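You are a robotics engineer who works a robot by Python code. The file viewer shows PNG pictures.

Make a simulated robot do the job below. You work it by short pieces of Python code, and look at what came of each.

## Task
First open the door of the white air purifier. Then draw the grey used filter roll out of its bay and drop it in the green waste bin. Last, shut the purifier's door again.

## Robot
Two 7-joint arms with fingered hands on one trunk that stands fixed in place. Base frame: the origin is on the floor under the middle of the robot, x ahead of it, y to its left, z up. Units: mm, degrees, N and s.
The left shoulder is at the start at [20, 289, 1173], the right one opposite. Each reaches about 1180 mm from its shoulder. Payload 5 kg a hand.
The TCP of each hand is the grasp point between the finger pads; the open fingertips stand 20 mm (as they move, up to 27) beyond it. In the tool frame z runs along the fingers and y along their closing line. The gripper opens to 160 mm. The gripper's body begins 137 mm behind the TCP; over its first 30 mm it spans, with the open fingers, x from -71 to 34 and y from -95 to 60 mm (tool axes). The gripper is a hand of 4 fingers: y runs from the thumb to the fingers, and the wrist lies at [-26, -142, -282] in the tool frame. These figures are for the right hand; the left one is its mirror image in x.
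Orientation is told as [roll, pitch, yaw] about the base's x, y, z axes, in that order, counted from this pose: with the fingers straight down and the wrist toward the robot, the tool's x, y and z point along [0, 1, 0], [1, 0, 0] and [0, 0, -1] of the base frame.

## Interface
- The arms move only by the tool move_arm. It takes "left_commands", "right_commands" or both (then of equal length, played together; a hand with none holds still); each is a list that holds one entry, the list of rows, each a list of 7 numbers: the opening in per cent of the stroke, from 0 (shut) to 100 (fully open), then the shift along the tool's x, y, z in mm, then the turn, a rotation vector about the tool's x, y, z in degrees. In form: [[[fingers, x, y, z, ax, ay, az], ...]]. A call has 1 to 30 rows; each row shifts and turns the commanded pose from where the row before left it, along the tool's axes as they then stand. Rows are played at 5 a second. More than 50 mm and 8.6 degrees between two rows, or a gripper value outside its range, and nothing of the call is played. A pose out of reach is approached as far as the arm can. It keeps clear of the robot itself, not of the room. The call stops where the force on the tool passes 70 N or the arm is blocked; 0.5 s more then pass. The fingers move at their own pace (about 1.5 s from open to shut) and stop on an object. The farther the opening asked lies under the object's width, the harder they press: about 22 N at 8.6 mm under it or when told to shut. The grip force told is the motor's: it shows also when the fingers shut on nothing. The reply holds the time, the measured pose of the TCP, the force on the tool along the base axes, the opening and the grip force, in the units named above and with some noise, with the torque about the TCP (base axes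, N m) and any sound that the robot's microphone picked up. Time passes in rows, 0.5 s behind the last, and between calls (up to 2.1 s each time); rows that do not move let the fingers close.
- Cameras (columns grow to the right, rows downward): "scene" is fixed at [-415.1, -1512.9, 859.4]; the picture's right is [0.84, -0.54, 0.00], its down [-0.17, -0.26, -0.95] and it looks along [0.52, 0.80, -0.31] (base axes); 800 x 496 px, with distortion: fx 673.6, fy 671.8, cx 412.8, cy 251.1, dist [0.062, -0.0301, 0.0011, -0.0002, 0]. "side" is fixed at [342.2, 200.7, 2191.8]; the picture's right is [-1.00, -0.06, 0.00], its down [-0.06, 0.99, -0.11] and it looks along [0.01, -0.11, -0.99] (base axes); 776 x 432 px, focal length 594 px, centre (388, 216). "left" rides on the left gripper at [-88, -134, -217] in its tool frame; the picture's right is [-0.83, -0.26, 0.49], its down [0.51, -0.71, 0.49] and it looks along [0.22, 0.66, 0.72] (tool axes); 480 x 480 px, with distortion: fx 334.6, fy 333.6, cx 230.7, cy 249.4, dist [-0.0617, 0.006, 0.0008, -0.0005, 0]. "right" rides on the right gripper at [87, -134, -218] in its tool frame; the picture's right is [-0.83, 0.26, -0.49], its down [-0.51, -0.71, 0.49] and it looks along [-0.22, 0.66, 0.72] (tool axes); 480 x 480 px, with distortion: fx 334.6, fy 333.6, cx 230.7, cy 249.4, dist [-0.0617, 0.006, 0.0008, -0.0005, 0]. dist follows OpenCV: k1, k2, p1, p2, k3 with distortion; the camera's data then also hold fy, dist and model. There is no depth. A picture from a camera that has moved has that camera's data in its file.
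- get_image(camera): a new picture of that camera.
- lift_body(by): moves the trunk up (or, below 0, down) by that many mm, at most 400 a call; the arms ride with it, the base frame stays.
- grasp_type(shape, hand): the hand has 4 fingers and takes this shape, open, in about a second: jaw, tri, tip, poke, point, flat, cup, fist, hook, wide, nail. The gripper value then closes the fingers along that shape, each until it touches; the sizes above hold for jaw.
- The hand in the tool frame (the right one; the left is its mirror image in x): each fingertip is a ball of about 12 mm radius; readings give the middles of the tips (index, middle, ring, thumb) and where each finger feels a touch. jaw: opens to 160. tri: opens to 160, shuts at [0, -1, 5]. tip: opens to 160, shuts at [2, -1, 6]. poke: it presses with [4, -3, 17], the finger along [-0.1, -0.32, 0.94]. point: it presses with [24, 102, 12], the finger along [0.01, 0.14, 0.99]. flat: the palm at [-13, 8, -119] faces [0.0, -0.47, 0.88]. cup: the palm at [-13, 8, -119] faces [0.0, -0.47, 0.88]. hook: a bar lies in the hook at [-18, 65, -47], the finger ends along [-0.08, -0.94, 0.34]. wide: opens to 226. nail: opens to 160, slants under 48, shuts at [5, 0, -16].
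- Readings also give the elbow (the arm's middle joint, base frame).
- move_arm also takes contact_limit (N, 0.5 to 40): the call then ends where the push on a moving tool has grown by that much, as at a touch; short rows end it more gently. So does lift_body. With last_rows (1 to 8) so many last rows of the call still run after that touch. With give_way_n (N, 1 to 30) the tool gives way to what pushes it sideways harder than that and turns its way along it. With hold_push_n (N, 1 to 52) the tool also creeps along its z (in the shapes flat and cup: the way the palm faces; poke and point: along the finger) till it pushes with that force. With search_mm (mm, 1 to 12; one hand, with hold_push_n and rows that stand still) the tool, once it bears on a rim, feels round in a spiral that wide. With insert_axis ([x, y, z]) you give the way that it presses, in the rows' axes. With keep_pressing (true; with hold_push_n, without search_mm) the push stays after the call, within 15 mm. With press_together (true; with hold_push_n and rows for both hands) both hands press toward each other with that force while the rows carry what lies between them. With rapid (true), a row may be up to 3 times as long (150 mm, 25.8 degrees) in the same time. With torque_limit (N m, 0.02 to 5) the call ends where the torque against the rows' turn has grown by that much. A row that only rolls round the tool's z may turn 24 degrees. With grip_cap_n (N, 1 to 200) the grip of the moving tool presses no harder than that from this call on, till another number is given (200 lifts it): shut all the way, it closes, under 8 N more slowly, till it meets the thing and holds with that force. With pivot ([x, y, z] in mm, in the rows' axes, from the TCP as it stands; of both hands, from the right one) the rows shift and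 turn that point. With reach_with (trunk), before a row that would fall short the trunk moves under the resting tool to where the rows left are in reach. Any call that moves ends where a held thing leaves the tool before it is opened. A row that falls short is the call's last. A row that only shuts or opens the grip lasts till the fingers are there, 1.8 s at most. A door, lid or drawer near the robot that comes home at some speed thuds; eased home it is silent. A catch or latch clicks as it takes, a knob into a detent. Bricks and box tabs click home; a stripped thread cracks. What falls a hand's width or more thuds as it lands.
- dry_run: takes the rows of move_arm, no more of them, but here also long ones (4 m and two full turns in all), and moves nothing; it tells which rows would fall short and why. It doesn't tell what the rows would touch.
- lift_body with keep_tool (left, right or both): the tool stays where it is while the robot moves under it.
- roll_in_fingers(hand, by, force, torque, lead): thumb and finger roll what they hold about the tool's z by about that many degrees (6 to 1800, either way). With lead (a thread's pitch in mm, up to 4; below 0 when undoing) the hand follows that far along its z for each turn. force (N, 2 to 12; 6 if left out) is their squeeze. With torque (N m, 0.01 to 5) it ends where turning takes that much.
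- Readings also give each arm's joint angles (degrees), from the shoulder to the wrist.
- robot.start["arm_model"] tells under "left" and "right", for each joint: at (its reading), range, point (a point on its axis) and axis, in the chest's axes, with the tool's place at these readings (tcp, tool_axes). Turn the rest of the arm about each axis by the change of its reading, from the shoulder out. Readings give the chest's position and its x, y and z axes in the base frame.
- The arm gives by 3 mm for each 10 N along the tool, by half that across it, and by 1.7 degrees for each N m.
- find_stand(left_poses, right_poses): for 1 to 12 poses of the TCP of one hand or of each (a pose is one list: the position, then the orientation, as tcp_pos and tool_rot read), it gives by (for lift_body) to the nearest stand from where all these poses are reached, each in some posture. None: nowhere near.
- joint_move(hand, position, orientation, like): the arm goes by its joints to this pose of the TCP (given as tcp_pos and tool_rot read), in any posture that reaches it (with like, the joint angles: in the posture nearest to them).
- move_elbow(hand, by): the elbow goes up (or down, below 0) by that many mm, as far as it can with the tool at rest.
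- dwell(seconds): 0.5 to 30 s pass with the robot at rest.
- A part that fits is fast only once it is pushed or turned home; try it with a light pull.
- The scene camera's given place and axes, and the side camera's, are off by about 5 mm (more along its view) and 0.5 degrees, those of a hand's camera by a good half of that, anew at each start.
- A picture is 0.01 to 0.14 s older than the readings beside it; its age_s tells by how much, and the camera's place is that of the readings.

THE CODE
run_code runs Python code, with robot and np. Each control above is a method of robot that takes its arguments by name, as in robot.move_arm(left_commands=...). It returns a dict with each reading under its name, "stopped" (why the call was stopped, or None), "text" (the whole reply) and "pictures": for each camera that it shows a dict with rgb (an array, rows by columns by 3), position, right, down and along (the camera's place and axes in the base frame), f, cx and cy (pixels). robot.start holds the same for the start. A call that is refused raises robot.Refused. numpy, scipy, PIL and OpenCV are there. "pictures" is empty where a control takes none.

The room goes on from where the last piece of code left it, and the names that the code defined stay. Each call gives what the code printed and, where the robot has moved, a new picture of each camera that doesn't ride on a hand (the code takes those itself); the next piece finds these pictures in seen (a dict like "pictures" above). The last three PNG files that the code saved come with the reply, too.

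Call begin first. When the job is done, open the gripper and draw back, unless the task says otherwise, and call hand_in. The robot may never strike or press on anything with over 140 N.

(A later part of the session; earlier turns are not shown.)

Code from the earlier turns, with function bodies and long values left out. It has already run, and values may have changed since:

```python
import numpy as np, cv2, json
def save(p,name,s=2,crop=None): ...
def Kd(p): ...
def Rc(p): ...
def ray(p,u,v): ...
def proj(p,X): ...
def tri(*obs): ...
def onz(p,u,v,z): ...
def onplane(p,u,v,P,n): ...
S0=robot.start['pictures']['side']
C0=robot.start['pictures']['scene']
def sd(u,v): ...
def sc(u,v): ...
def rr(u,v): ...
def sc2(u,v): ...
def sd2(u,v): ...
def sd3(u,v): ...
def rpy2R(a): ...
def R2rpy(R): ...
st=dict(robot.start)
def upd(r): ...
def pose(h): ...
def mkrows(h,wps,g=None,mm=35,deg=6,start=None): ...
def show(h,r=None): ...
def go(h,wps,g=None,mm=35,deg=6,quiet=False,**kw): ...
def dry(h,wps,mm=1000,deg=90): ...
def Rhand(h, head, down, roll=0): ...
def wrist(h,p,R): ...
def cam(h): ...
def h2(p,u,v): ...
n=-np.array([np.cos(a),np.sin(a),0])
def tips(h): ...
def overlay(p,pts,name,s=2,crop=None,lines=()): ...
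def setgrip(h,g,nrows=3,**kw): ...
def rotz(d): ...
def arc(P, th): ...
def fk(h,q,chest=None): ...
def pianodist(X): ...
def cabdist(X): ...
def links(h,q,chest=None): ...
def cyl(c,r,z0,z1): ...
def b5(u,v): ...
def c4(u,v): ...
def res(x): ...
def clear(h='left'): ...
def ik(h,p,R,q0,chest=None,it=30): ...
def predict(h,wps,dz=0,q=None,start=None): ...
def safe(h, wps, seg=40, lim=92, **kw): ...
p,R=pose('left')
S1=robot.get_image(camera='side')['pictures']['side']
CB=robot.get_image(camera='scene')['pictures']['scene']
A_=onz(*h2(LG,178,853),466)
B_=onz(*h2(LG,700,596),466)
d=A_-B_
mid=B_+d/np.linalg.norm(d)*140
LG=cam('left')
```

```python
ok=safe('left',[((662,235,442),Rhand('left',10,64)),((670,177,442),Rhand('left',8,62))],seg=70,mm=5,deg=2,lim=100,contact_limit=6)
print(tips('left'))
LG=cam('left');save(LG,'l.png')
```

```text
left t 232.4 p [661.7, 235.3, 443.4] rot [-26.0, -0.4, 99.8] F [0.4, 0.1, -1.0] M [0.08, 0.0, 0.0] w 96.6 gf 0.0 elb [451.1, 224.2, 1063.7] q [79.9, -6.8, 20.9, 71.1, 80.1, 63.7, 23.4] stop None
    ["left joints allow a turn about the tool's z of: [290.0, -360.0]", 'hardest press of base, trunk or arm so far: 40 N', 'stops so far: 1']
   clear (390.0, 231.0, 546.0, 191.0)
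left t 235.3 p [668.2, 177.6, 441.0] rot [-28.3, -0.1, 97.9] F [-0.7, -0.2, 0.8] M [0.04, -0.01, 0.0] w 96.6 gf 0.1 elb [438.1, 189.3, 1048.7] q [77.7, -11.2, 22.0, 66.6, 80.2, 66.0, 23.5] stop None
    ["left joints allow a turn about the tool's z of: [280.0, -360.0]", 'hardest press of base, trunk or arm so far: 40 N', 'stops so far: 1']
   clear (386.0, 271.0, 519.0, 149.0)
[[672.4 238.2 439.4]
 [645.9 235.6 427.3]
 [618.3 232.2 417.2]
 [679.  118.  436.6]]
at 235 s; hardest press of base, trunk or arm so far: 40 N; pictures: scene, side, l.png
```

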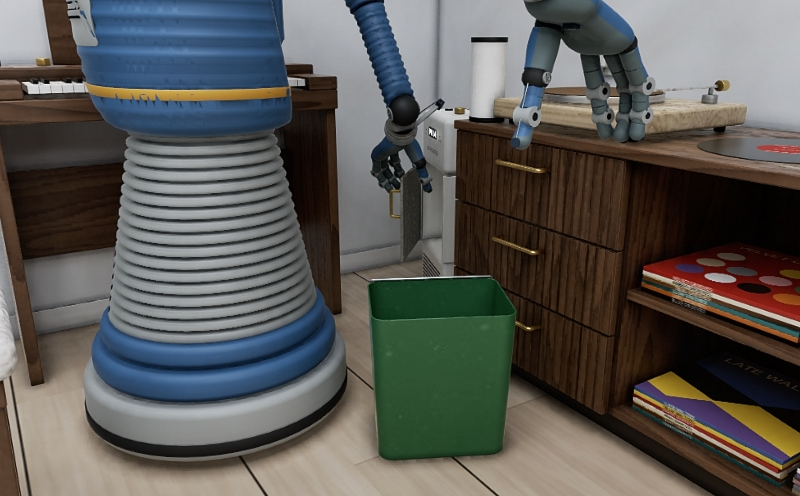

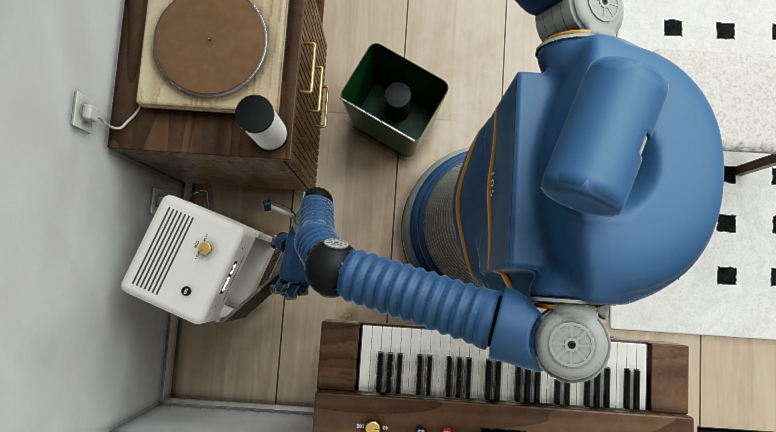

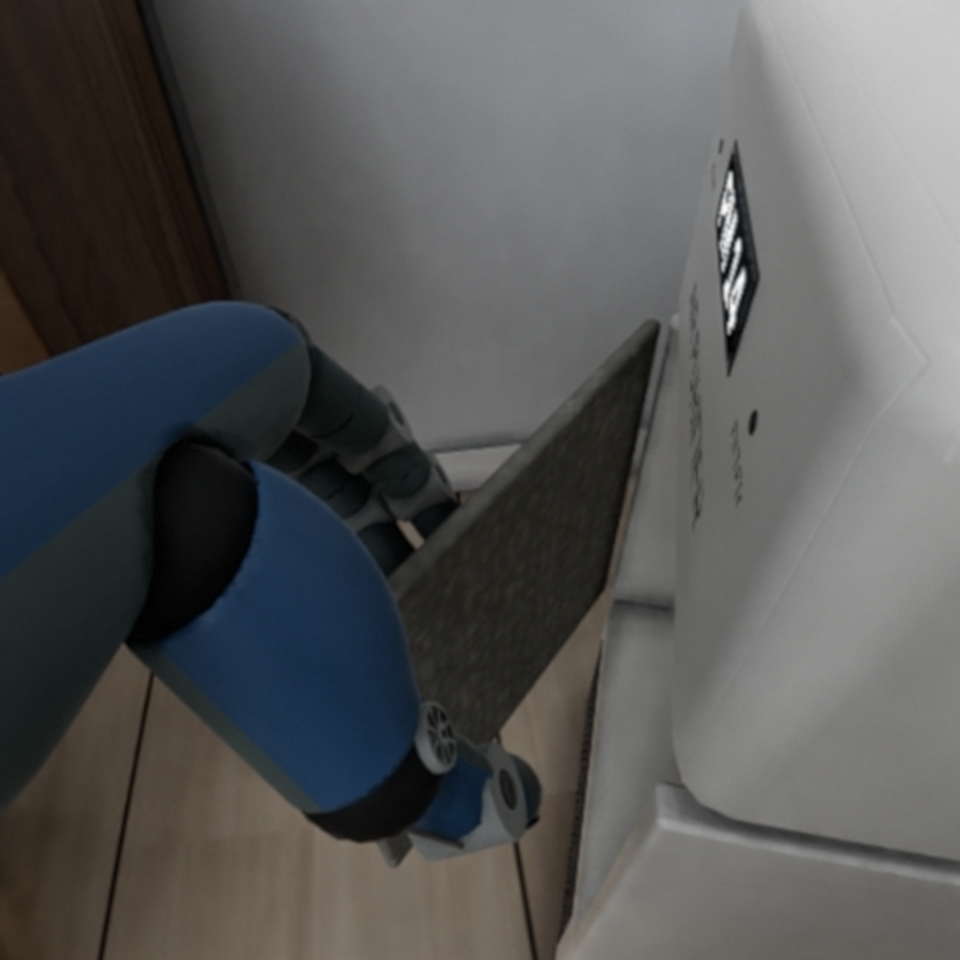

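```python
p,R=pose('left')
go('left',[(p+np.array([-4,8,4]),R),(p+np.array([-4,12,80]),R)],mm=5,contact_limit=6)
if not st['stopped']:
    setgrip('left',5)
    ok=safe('left',[((645,262,515),Rhand('left',0,54))],mm=12,deg=2,lim=100)
    if ok: ok=safe('left',[((645,262,438),Rhand('left',0,52))],mm=5,deg=2,lim=100,contact_limit=4)
print(tips('left'))
LG=cam('left');save(LG,'l.png')
```

```text
left t 239.4 p [663.9, 189.3, 520.5] rot [-28.2, 0.1, 97.8] F [0.5, -0.2, 0.0] M [-0.02, -0.01, 0.02] w 96.6 gf 0.0 elb [457.9, 204.2, 1130.9] q [88.9, -9.2, 23.3, 81.0, 81.1, 66.4, 27.2] stop None
    ["left joints allow a turn about the tool's z of: [280.0, -360.0]", 'hardest press of base, trunk or arm so far: 40 N', 'stops so far: 1']
left t 241.4 p [663.9, 189.5, 520.6] rot [-28.2, 0.1, 97.8] F [-0.5, 0.5, -0.1] M [0.01, -0.01, -0.03] w 6.4 gf 0.1 elb [457.9, 204.2, 1130.9] q [88.9, -9.2, 23.3, 81.0, 81.1, 66.5, 27.2] stop None
    ["left joints allow a turn about the tool's z of: [280.0, -360.0]", 'hardest press of base, trunk or arm so far: 40 N', 'stops so far: 1']
left t 244.3 p [645.5, 259.1, 517.1] rot [-35.8, -0.2, 90.1] F [0.2, 0.5, 0.1] M [0.0, 0.0, -0.01] w 6.4 gf 0.1 elb [461.7, 219.1, 1136.9] q [89.3, -7.8, 14.1, 93.2, 62.5, 64.1, 46.3] stop None
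    ["left joints allow a turn about the tool's z of: [280.0, -360.0]", 'hardest press of base, trunk or arm so far: 40 N', 'stops so far: 1']
   clear (462.0, 202.0, 599.0, 285.0)
left t 248.6 p [646.6, 262.0, 437.4] rot [-37.8, 0.2, 89.9] F [0.0, 0.6, 0.7] M [-0.02, -0.02, 0.0] w 6.4 gf 0.0 elb [447.4, 216.6, 1052.2] q [78.5, -8.2, 11.7, 81.6, 58.9, 63.6, 48.0] stop None
    ["left joints allow a turn about the tool's z of: [280.0, -220.0]", 'hardest press of base, trunk or arm so far: 40 N', 'stops so far: 1']
   clear (383.0, 178.0, 539.0, 283.0)
[[658.8 278.3 438. ]
 [635.9 277.6 420. ]
 [609.3 278.8 408. ]
 [649.7 244.5 433.2]]
at 249 s; hardest press of base, trunk or arm so far: 40 N; pictures: scene, side, l.png
```

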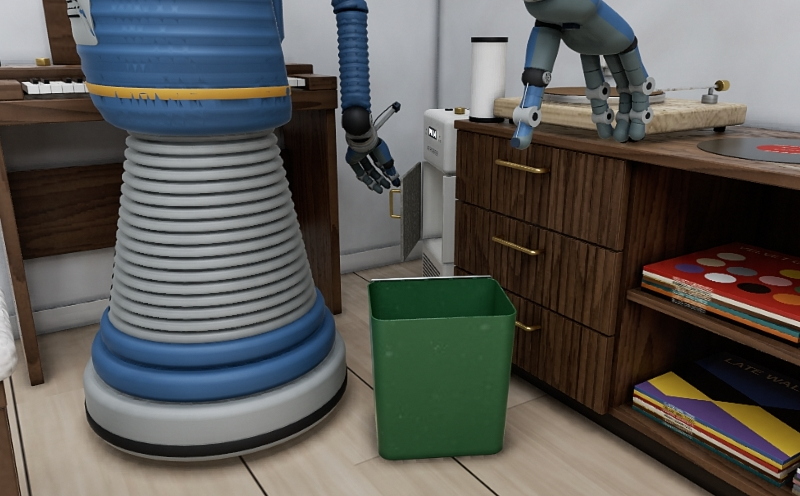

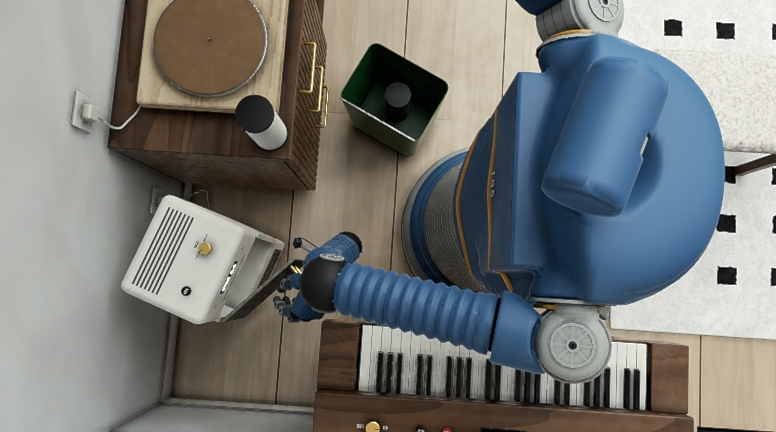

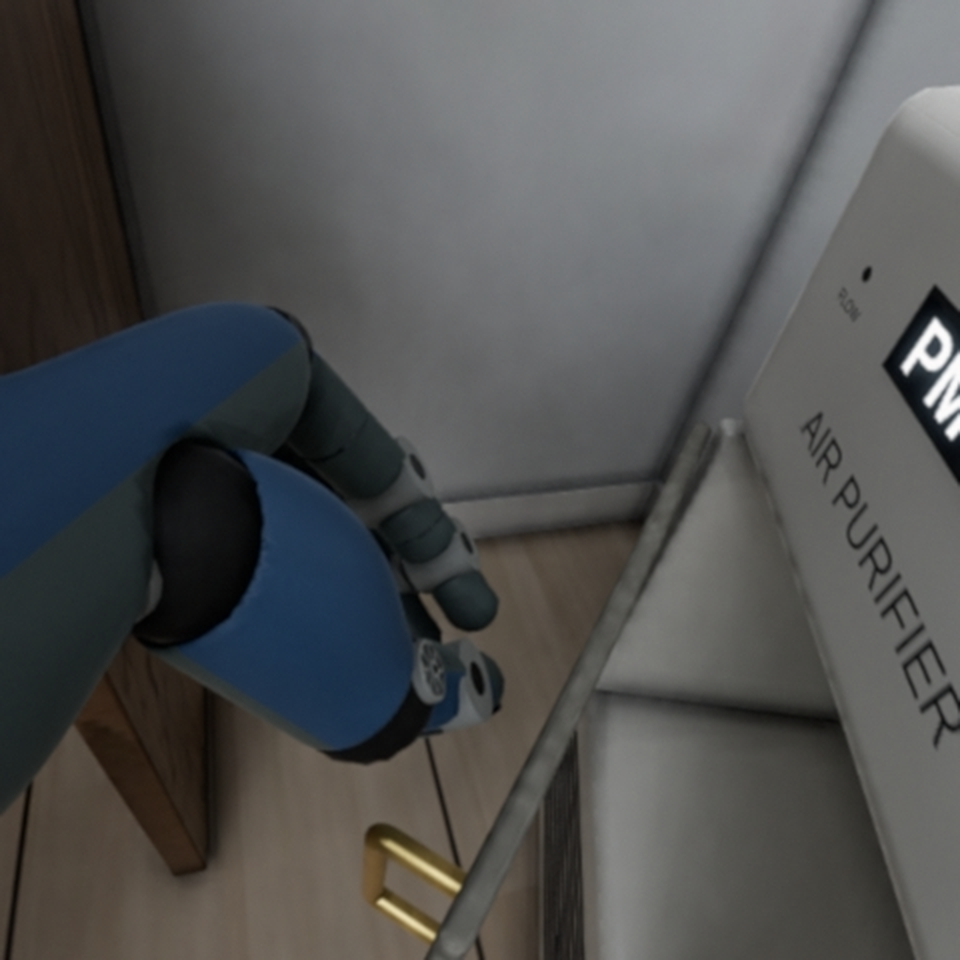

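```python
ok=safe('left',[((682,225,434),Rhand('left',-8,48)),((708,208,432),Rhand('left',-15,45))],seg=70,mm=4,deg=1.5,lim=100,contact_limit=6)
if ok:
    p,R=pose('left')
    r=go('left',[(p-n*34,R)],mm=1.5,contact_limit=6)
    r=upd(robot.dwell(seconds=0.6));show('left',r);print(st['left_mean force'])
tp=tips('left');print(tp,(tp-np.array([711.5,98.2,0]))@n-12)
LG=cam('left');overlay(LG,[],'l.png',2,None,[np.array([[809.9,354.5,459],[711.5,98.2,461],[711.5,98.2,200]]),np.array([[690.5,135,412],[690.5,135,335]])])
```

```text
left t 251.9 p [680.5, 224.2, 434.9] rot [-42.0, -0.2, 82.0] F [-0.8, 0.9, -0.2] M [0.0, 0.0, 0.03] w 6.3 gf 0.1 elb [433.5, 199.6, 1035.0] q [75.9, -10.7, 9.4, 77.0, 52.5, 63.6, 48.8] stop None
    ["left joints allow a turn about the tool's z of: [280.0, -230.0]", 'hardest press of base, trunk or arm so far: 40 N', 'stops so far: 1']
   clear (370.0, 186.0, 518.0, 272.0)
left t 254.4 p [707.9, 209.0, 430.8] rot [-44.8, -0.2, 75.2] F [0.4, -0.5, 0.0] M [0.0, -0.01, 0.04] w 6.3 gf 0.0 elb [432.1, 201.1, 1022.5] q [74.4, -10.9, 6.6, 74.4, 44.7, 62.2, 51.0] stop None
    ["left joints allow a turn about the tool's z of: [280.0, -240.0]", 'hardest press of base, trunk or arm so far: 40 N', 'stops so far: 1']
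   clear (359.0, 172.0, 511.0, 281.0)
left t 257.8 p [721.2, 202.8, 429.8] rot [-44.8, -0.2, 75.2] F [-3.2, 1.3, 0.4] M [0.02, -0.03, 0.07] w 6.0 gf 0.1 elb [431.6, 197.1, 1021.4] q [73.9, -11.1, 7.1, 71.8, 45.8, 61.0, 48.9] stop stopped in row 15 (left hand): the force on the tool changed by as much as was asked; the commanded pose now lies on the row's line, as far along as the tool got
    ['left_touch: [[-17.3, 16.3, 20.8], -, -, -]', "left joints allow a turn about the tool's z of: [280.0, -240.0]", 'hardest press of base, trunk or arm so far: 40 N', 'stops so far: 1', "stopped in row 15 (left hand): the force on the tool changed by as much as was asked; the commanded pose now lies on the row's line, as far along as the tool got"]
left t 258.4 p [721.7, 203.0, 430.0] rot [-44.8, -0.2, 75.1] F [-2.7, -0.8, 0.3] M [-0.01, -0.01, 0.0] w 6.8 gf 0.1 elb [432.7, 200.3, 1019.8] q [74.0, -11.0, 7.1, 71.9, 45.7, 60.9, 48.9] stop None
    ['left_touch: [[-17.3, 16.5, 21.5], -, -, -]', 'hardest press of base, trunk or arm so far: 40 N', 'stops so far: 1']
[-2.2, 0.46, 0.25]
[[738.  215.9 434.1]
 [717.5 220.3 411.6]
 [693.7 228.  396.4]
 [720.7 185.2 426.1]] [ 5.4 26.2 51.1 10.5]
at 258 s; hardest press of base, trunk or arm so far: 40 N; pictures: scene, side, l.png
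```

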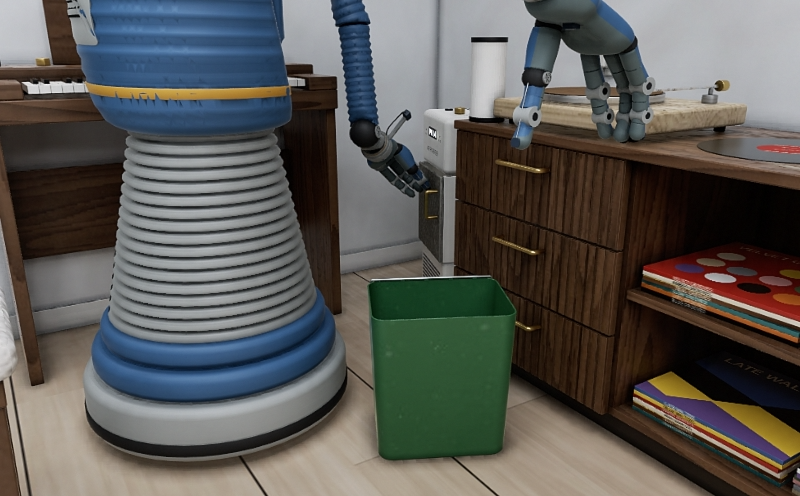

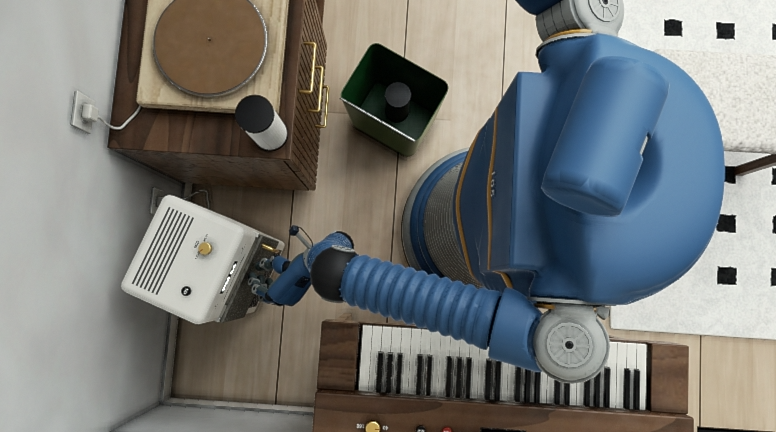

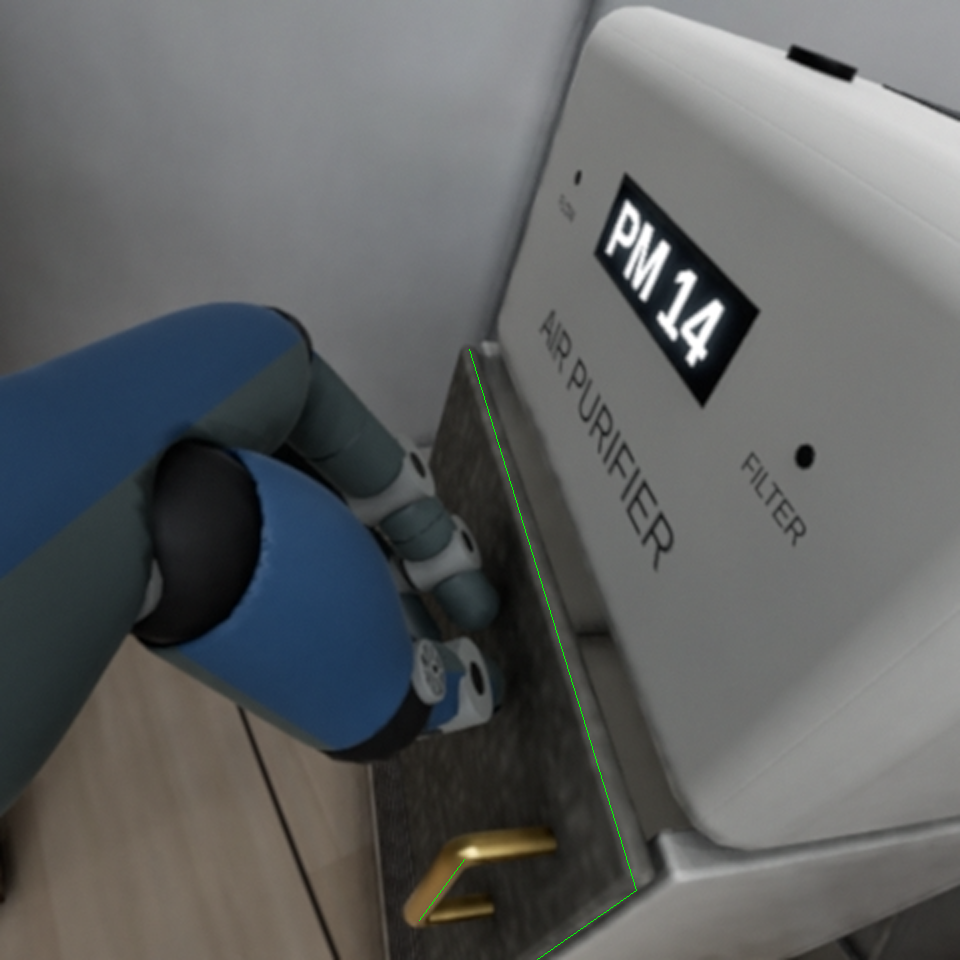

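```python
p,R=pose('left')
go('left',[(p+n*25,R)],mm=5)
ok=safe('left',[((650,180,430),Rhand('left',-12,36))],mm=12,deg=2,lim=100)
setgrip('left',60)
LH=cam('left');overlay(LH,[],'l.png',2,None,[np.array([[809.9,354.5,459],[711.5,98.2,461],[711.5,98.2,200]]),np.array([[690.5,135,412],[690.5,135,335]])])
ok=safe('left',[((590,130,620),Rhand('left',-12,45)),((540,100,780),Rhand('left',-12,55))],seg=80,mm=20,deg=3,lim=100)
setgrip('left',100)
r=upd(robot.dwell(seconds=2))
S2=robot.get_image(camera='side')['pictures']['side'];C2=robot.get_image(camera='scene')['pictures']['scene']
a=np.hstack([S0['rgb'][180:340,110:300],S2['rgb'][180:340,110:300]]);save(a,'s.png',4)
a=np.hstack([C0['rgb'][100:290,400:470],C2['rgb'][100:290,400:470]]);save(a,'c.png',6)
```

```text
left t 259.9 p [700.7, 212.4, 431.4] rot [-44.9, -0.2, 75.1] F [0.1, -0.1, -0.2] M [0.02, -0.03, -0.04] w 6.7 gf 0.0 elb [435.4, 203.3, 1022.1] q [74.5, -10.6, 6.7, 75.7, 44.0, 63.0, 52.0] stop None
    ["left joints allow a turn about the tool's z of: [170.0, -240.0]", 'hardest press of base, trunk or arm so far: 40 N', 'stops so far: 1']
left t 262.2 p [648.2, 180.2, 429.9] rot [-54.2, -0.2, 77.9] F [0.8, -0.3, 0.3] M [-0.03, -0.01, -0.01] w 6.7 gf 0.1 elb [412.8, 199.9, 977.3] q [67.7, -10.5, 12.2, 75.6, 39.3, 78.4, 59.4] stop None
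    ["left joints allow a turn about the tool's z of: [130.0, -360.0]", 'hardest press of base, trunk or arm so far: 40 N', 'stops so far: 1']
   clear (313.0, 186.0, 485.0, 311.0)
left t 263.9 p [648.0, 180.0, 429.8] rot [-54.2, 0.0, 77.8] F [0.6, 0.4, 0.3] M [-0.03, -0.02, 0.01] w 96.7 gf 0.1 elb [412.8, 199.9, 977.3] q [67.7, -10.5, 12.2, 75.7, 39.1, 78.3, 59.6] stop None
    ["left joints allow a turn about the tool's z of: [130.0, -360.0]", 'hardest press of base, trunk or arm so far: 40 N', 'stops so far: 1']
left t 267.9 p [589.9, 130.4, 619.4] rot [-44.8, 0.0, 78.3] F [0.5, 0.0, -0.1] M [0.02, 0.04, 0.0] w 96.8 gf 0.2 elb [457.3, 188.2, 1170.4] q [93.9, -10.7, 26.1, 109.9, 52.6, 84.7, 54.7] stop None
    ["left joints allow a turn about the tool's z of: [270.0, -230.0]", 'hardest press of base, trunk or arm so far: 40 N', 'stops so far: 1']
   clear (489.0, 301.0, 614.0, 343.0)
left t 271.3 p [539.9, 102.0, 780.7] rot [-34.8, -0.3, 77.7] F [-0.1, -0.9, -0.5] M [-0.02, -0.06, -0.01] w 96.8 gf 0.1 elb [430.9, 224.1, 1337.0] q [114.9, -5.8, 42.7, 126.2, 71.4, 84.5, 40.7] stop None
    ["left joints allow a turn about the tool's z of: [270.0, -190.0]", 'hardest press of base, trunk or arm so far: 40 N', 'stops so far: 1']
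   clear (489.0, 443.0, 775.0, 466.0)
left t 272.9 p [540.3, 101.8, 780.7] rot [-35.2, -0.2, 77.7] F [0.1, 0.4, 1.0] M [0.0, 0.02, 0.01] w 157.6 gf 0.1 elb [432.2, 220.3, 1336.0] q [114.9, -5.9, 42.7, 126.3, 71.2, 84.5, 40.9] stop None
    ["left joints allow a turn about the tool's z of: [270.0, -190.0]", 'hardest press of base, trunk or arm so far: 40 N', 'stops so far: 1']
at 275 s; hardest press of base, trunk or arm so far: 40 N; pictures: scene, side, l.png, s.png, c.png
```

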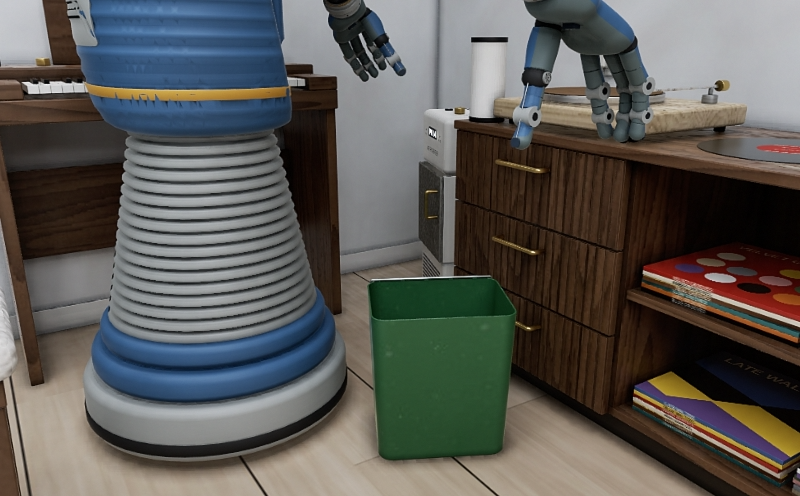

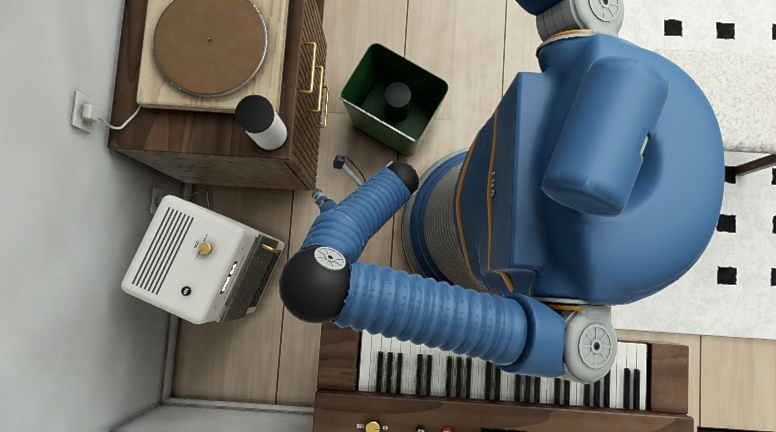

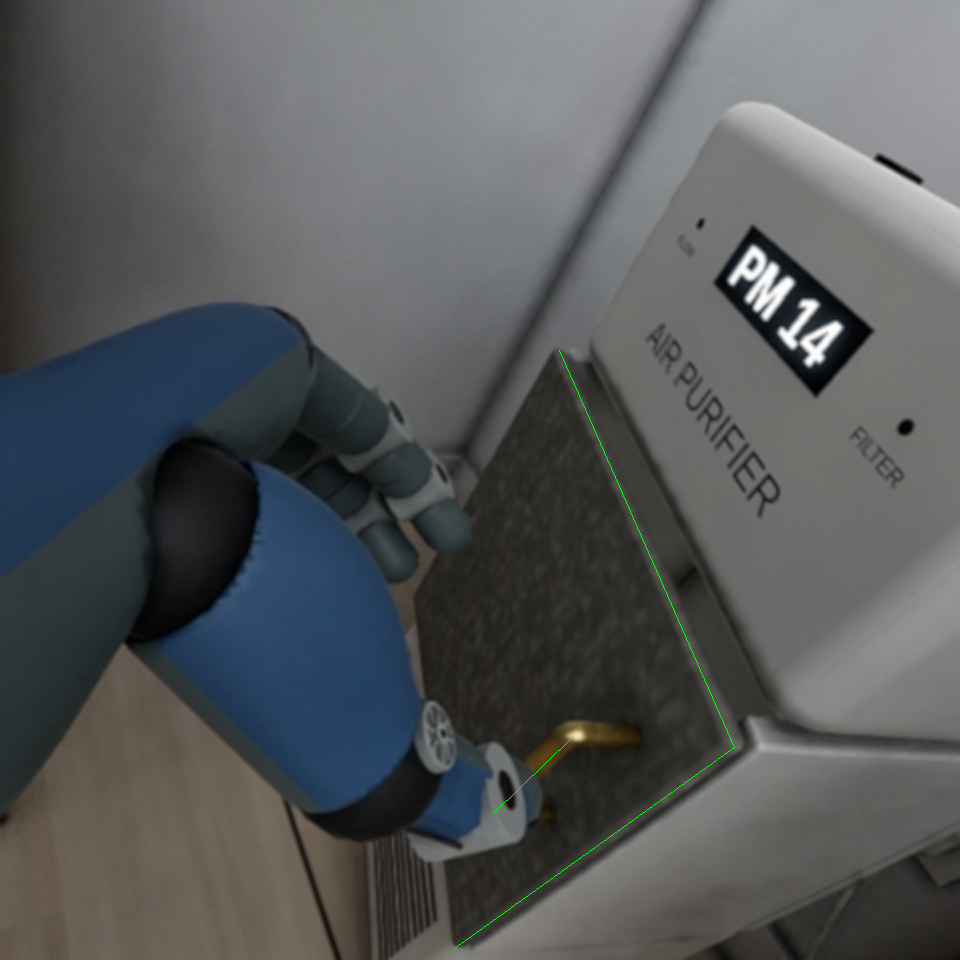

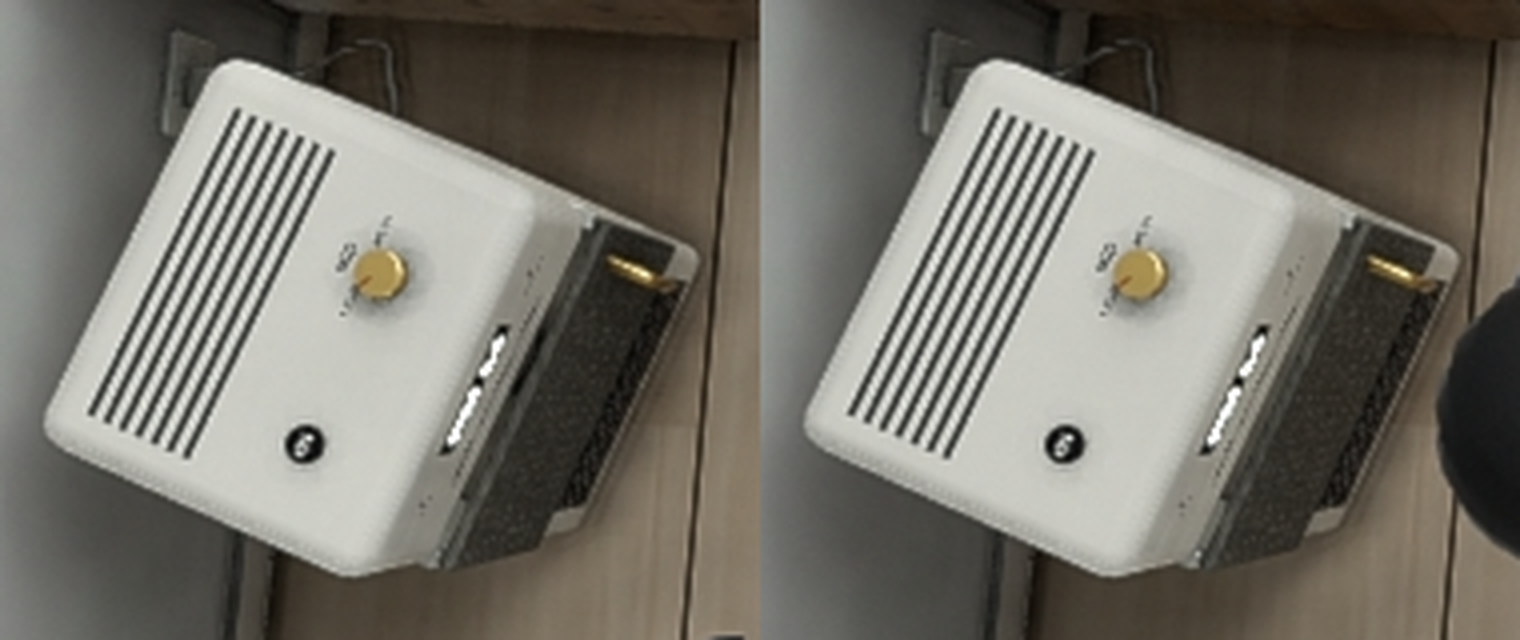

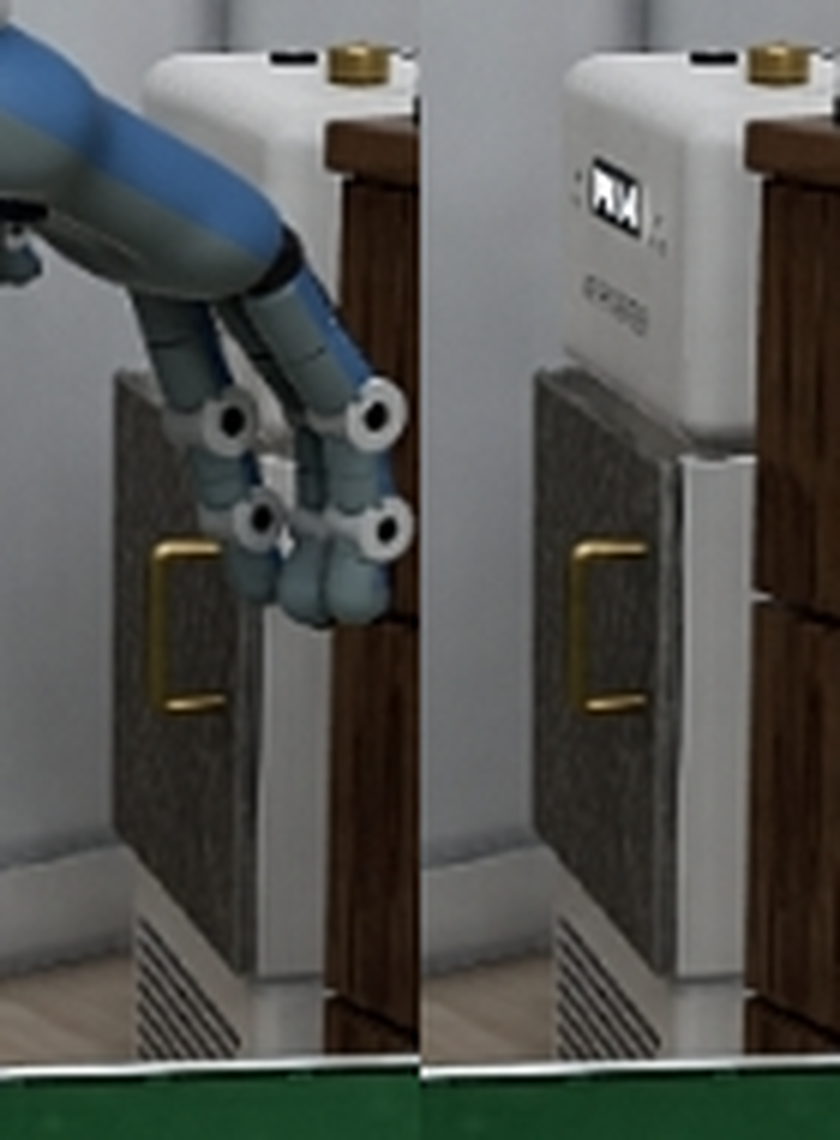

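Request:
hand_in()

```text
Handed in.
```

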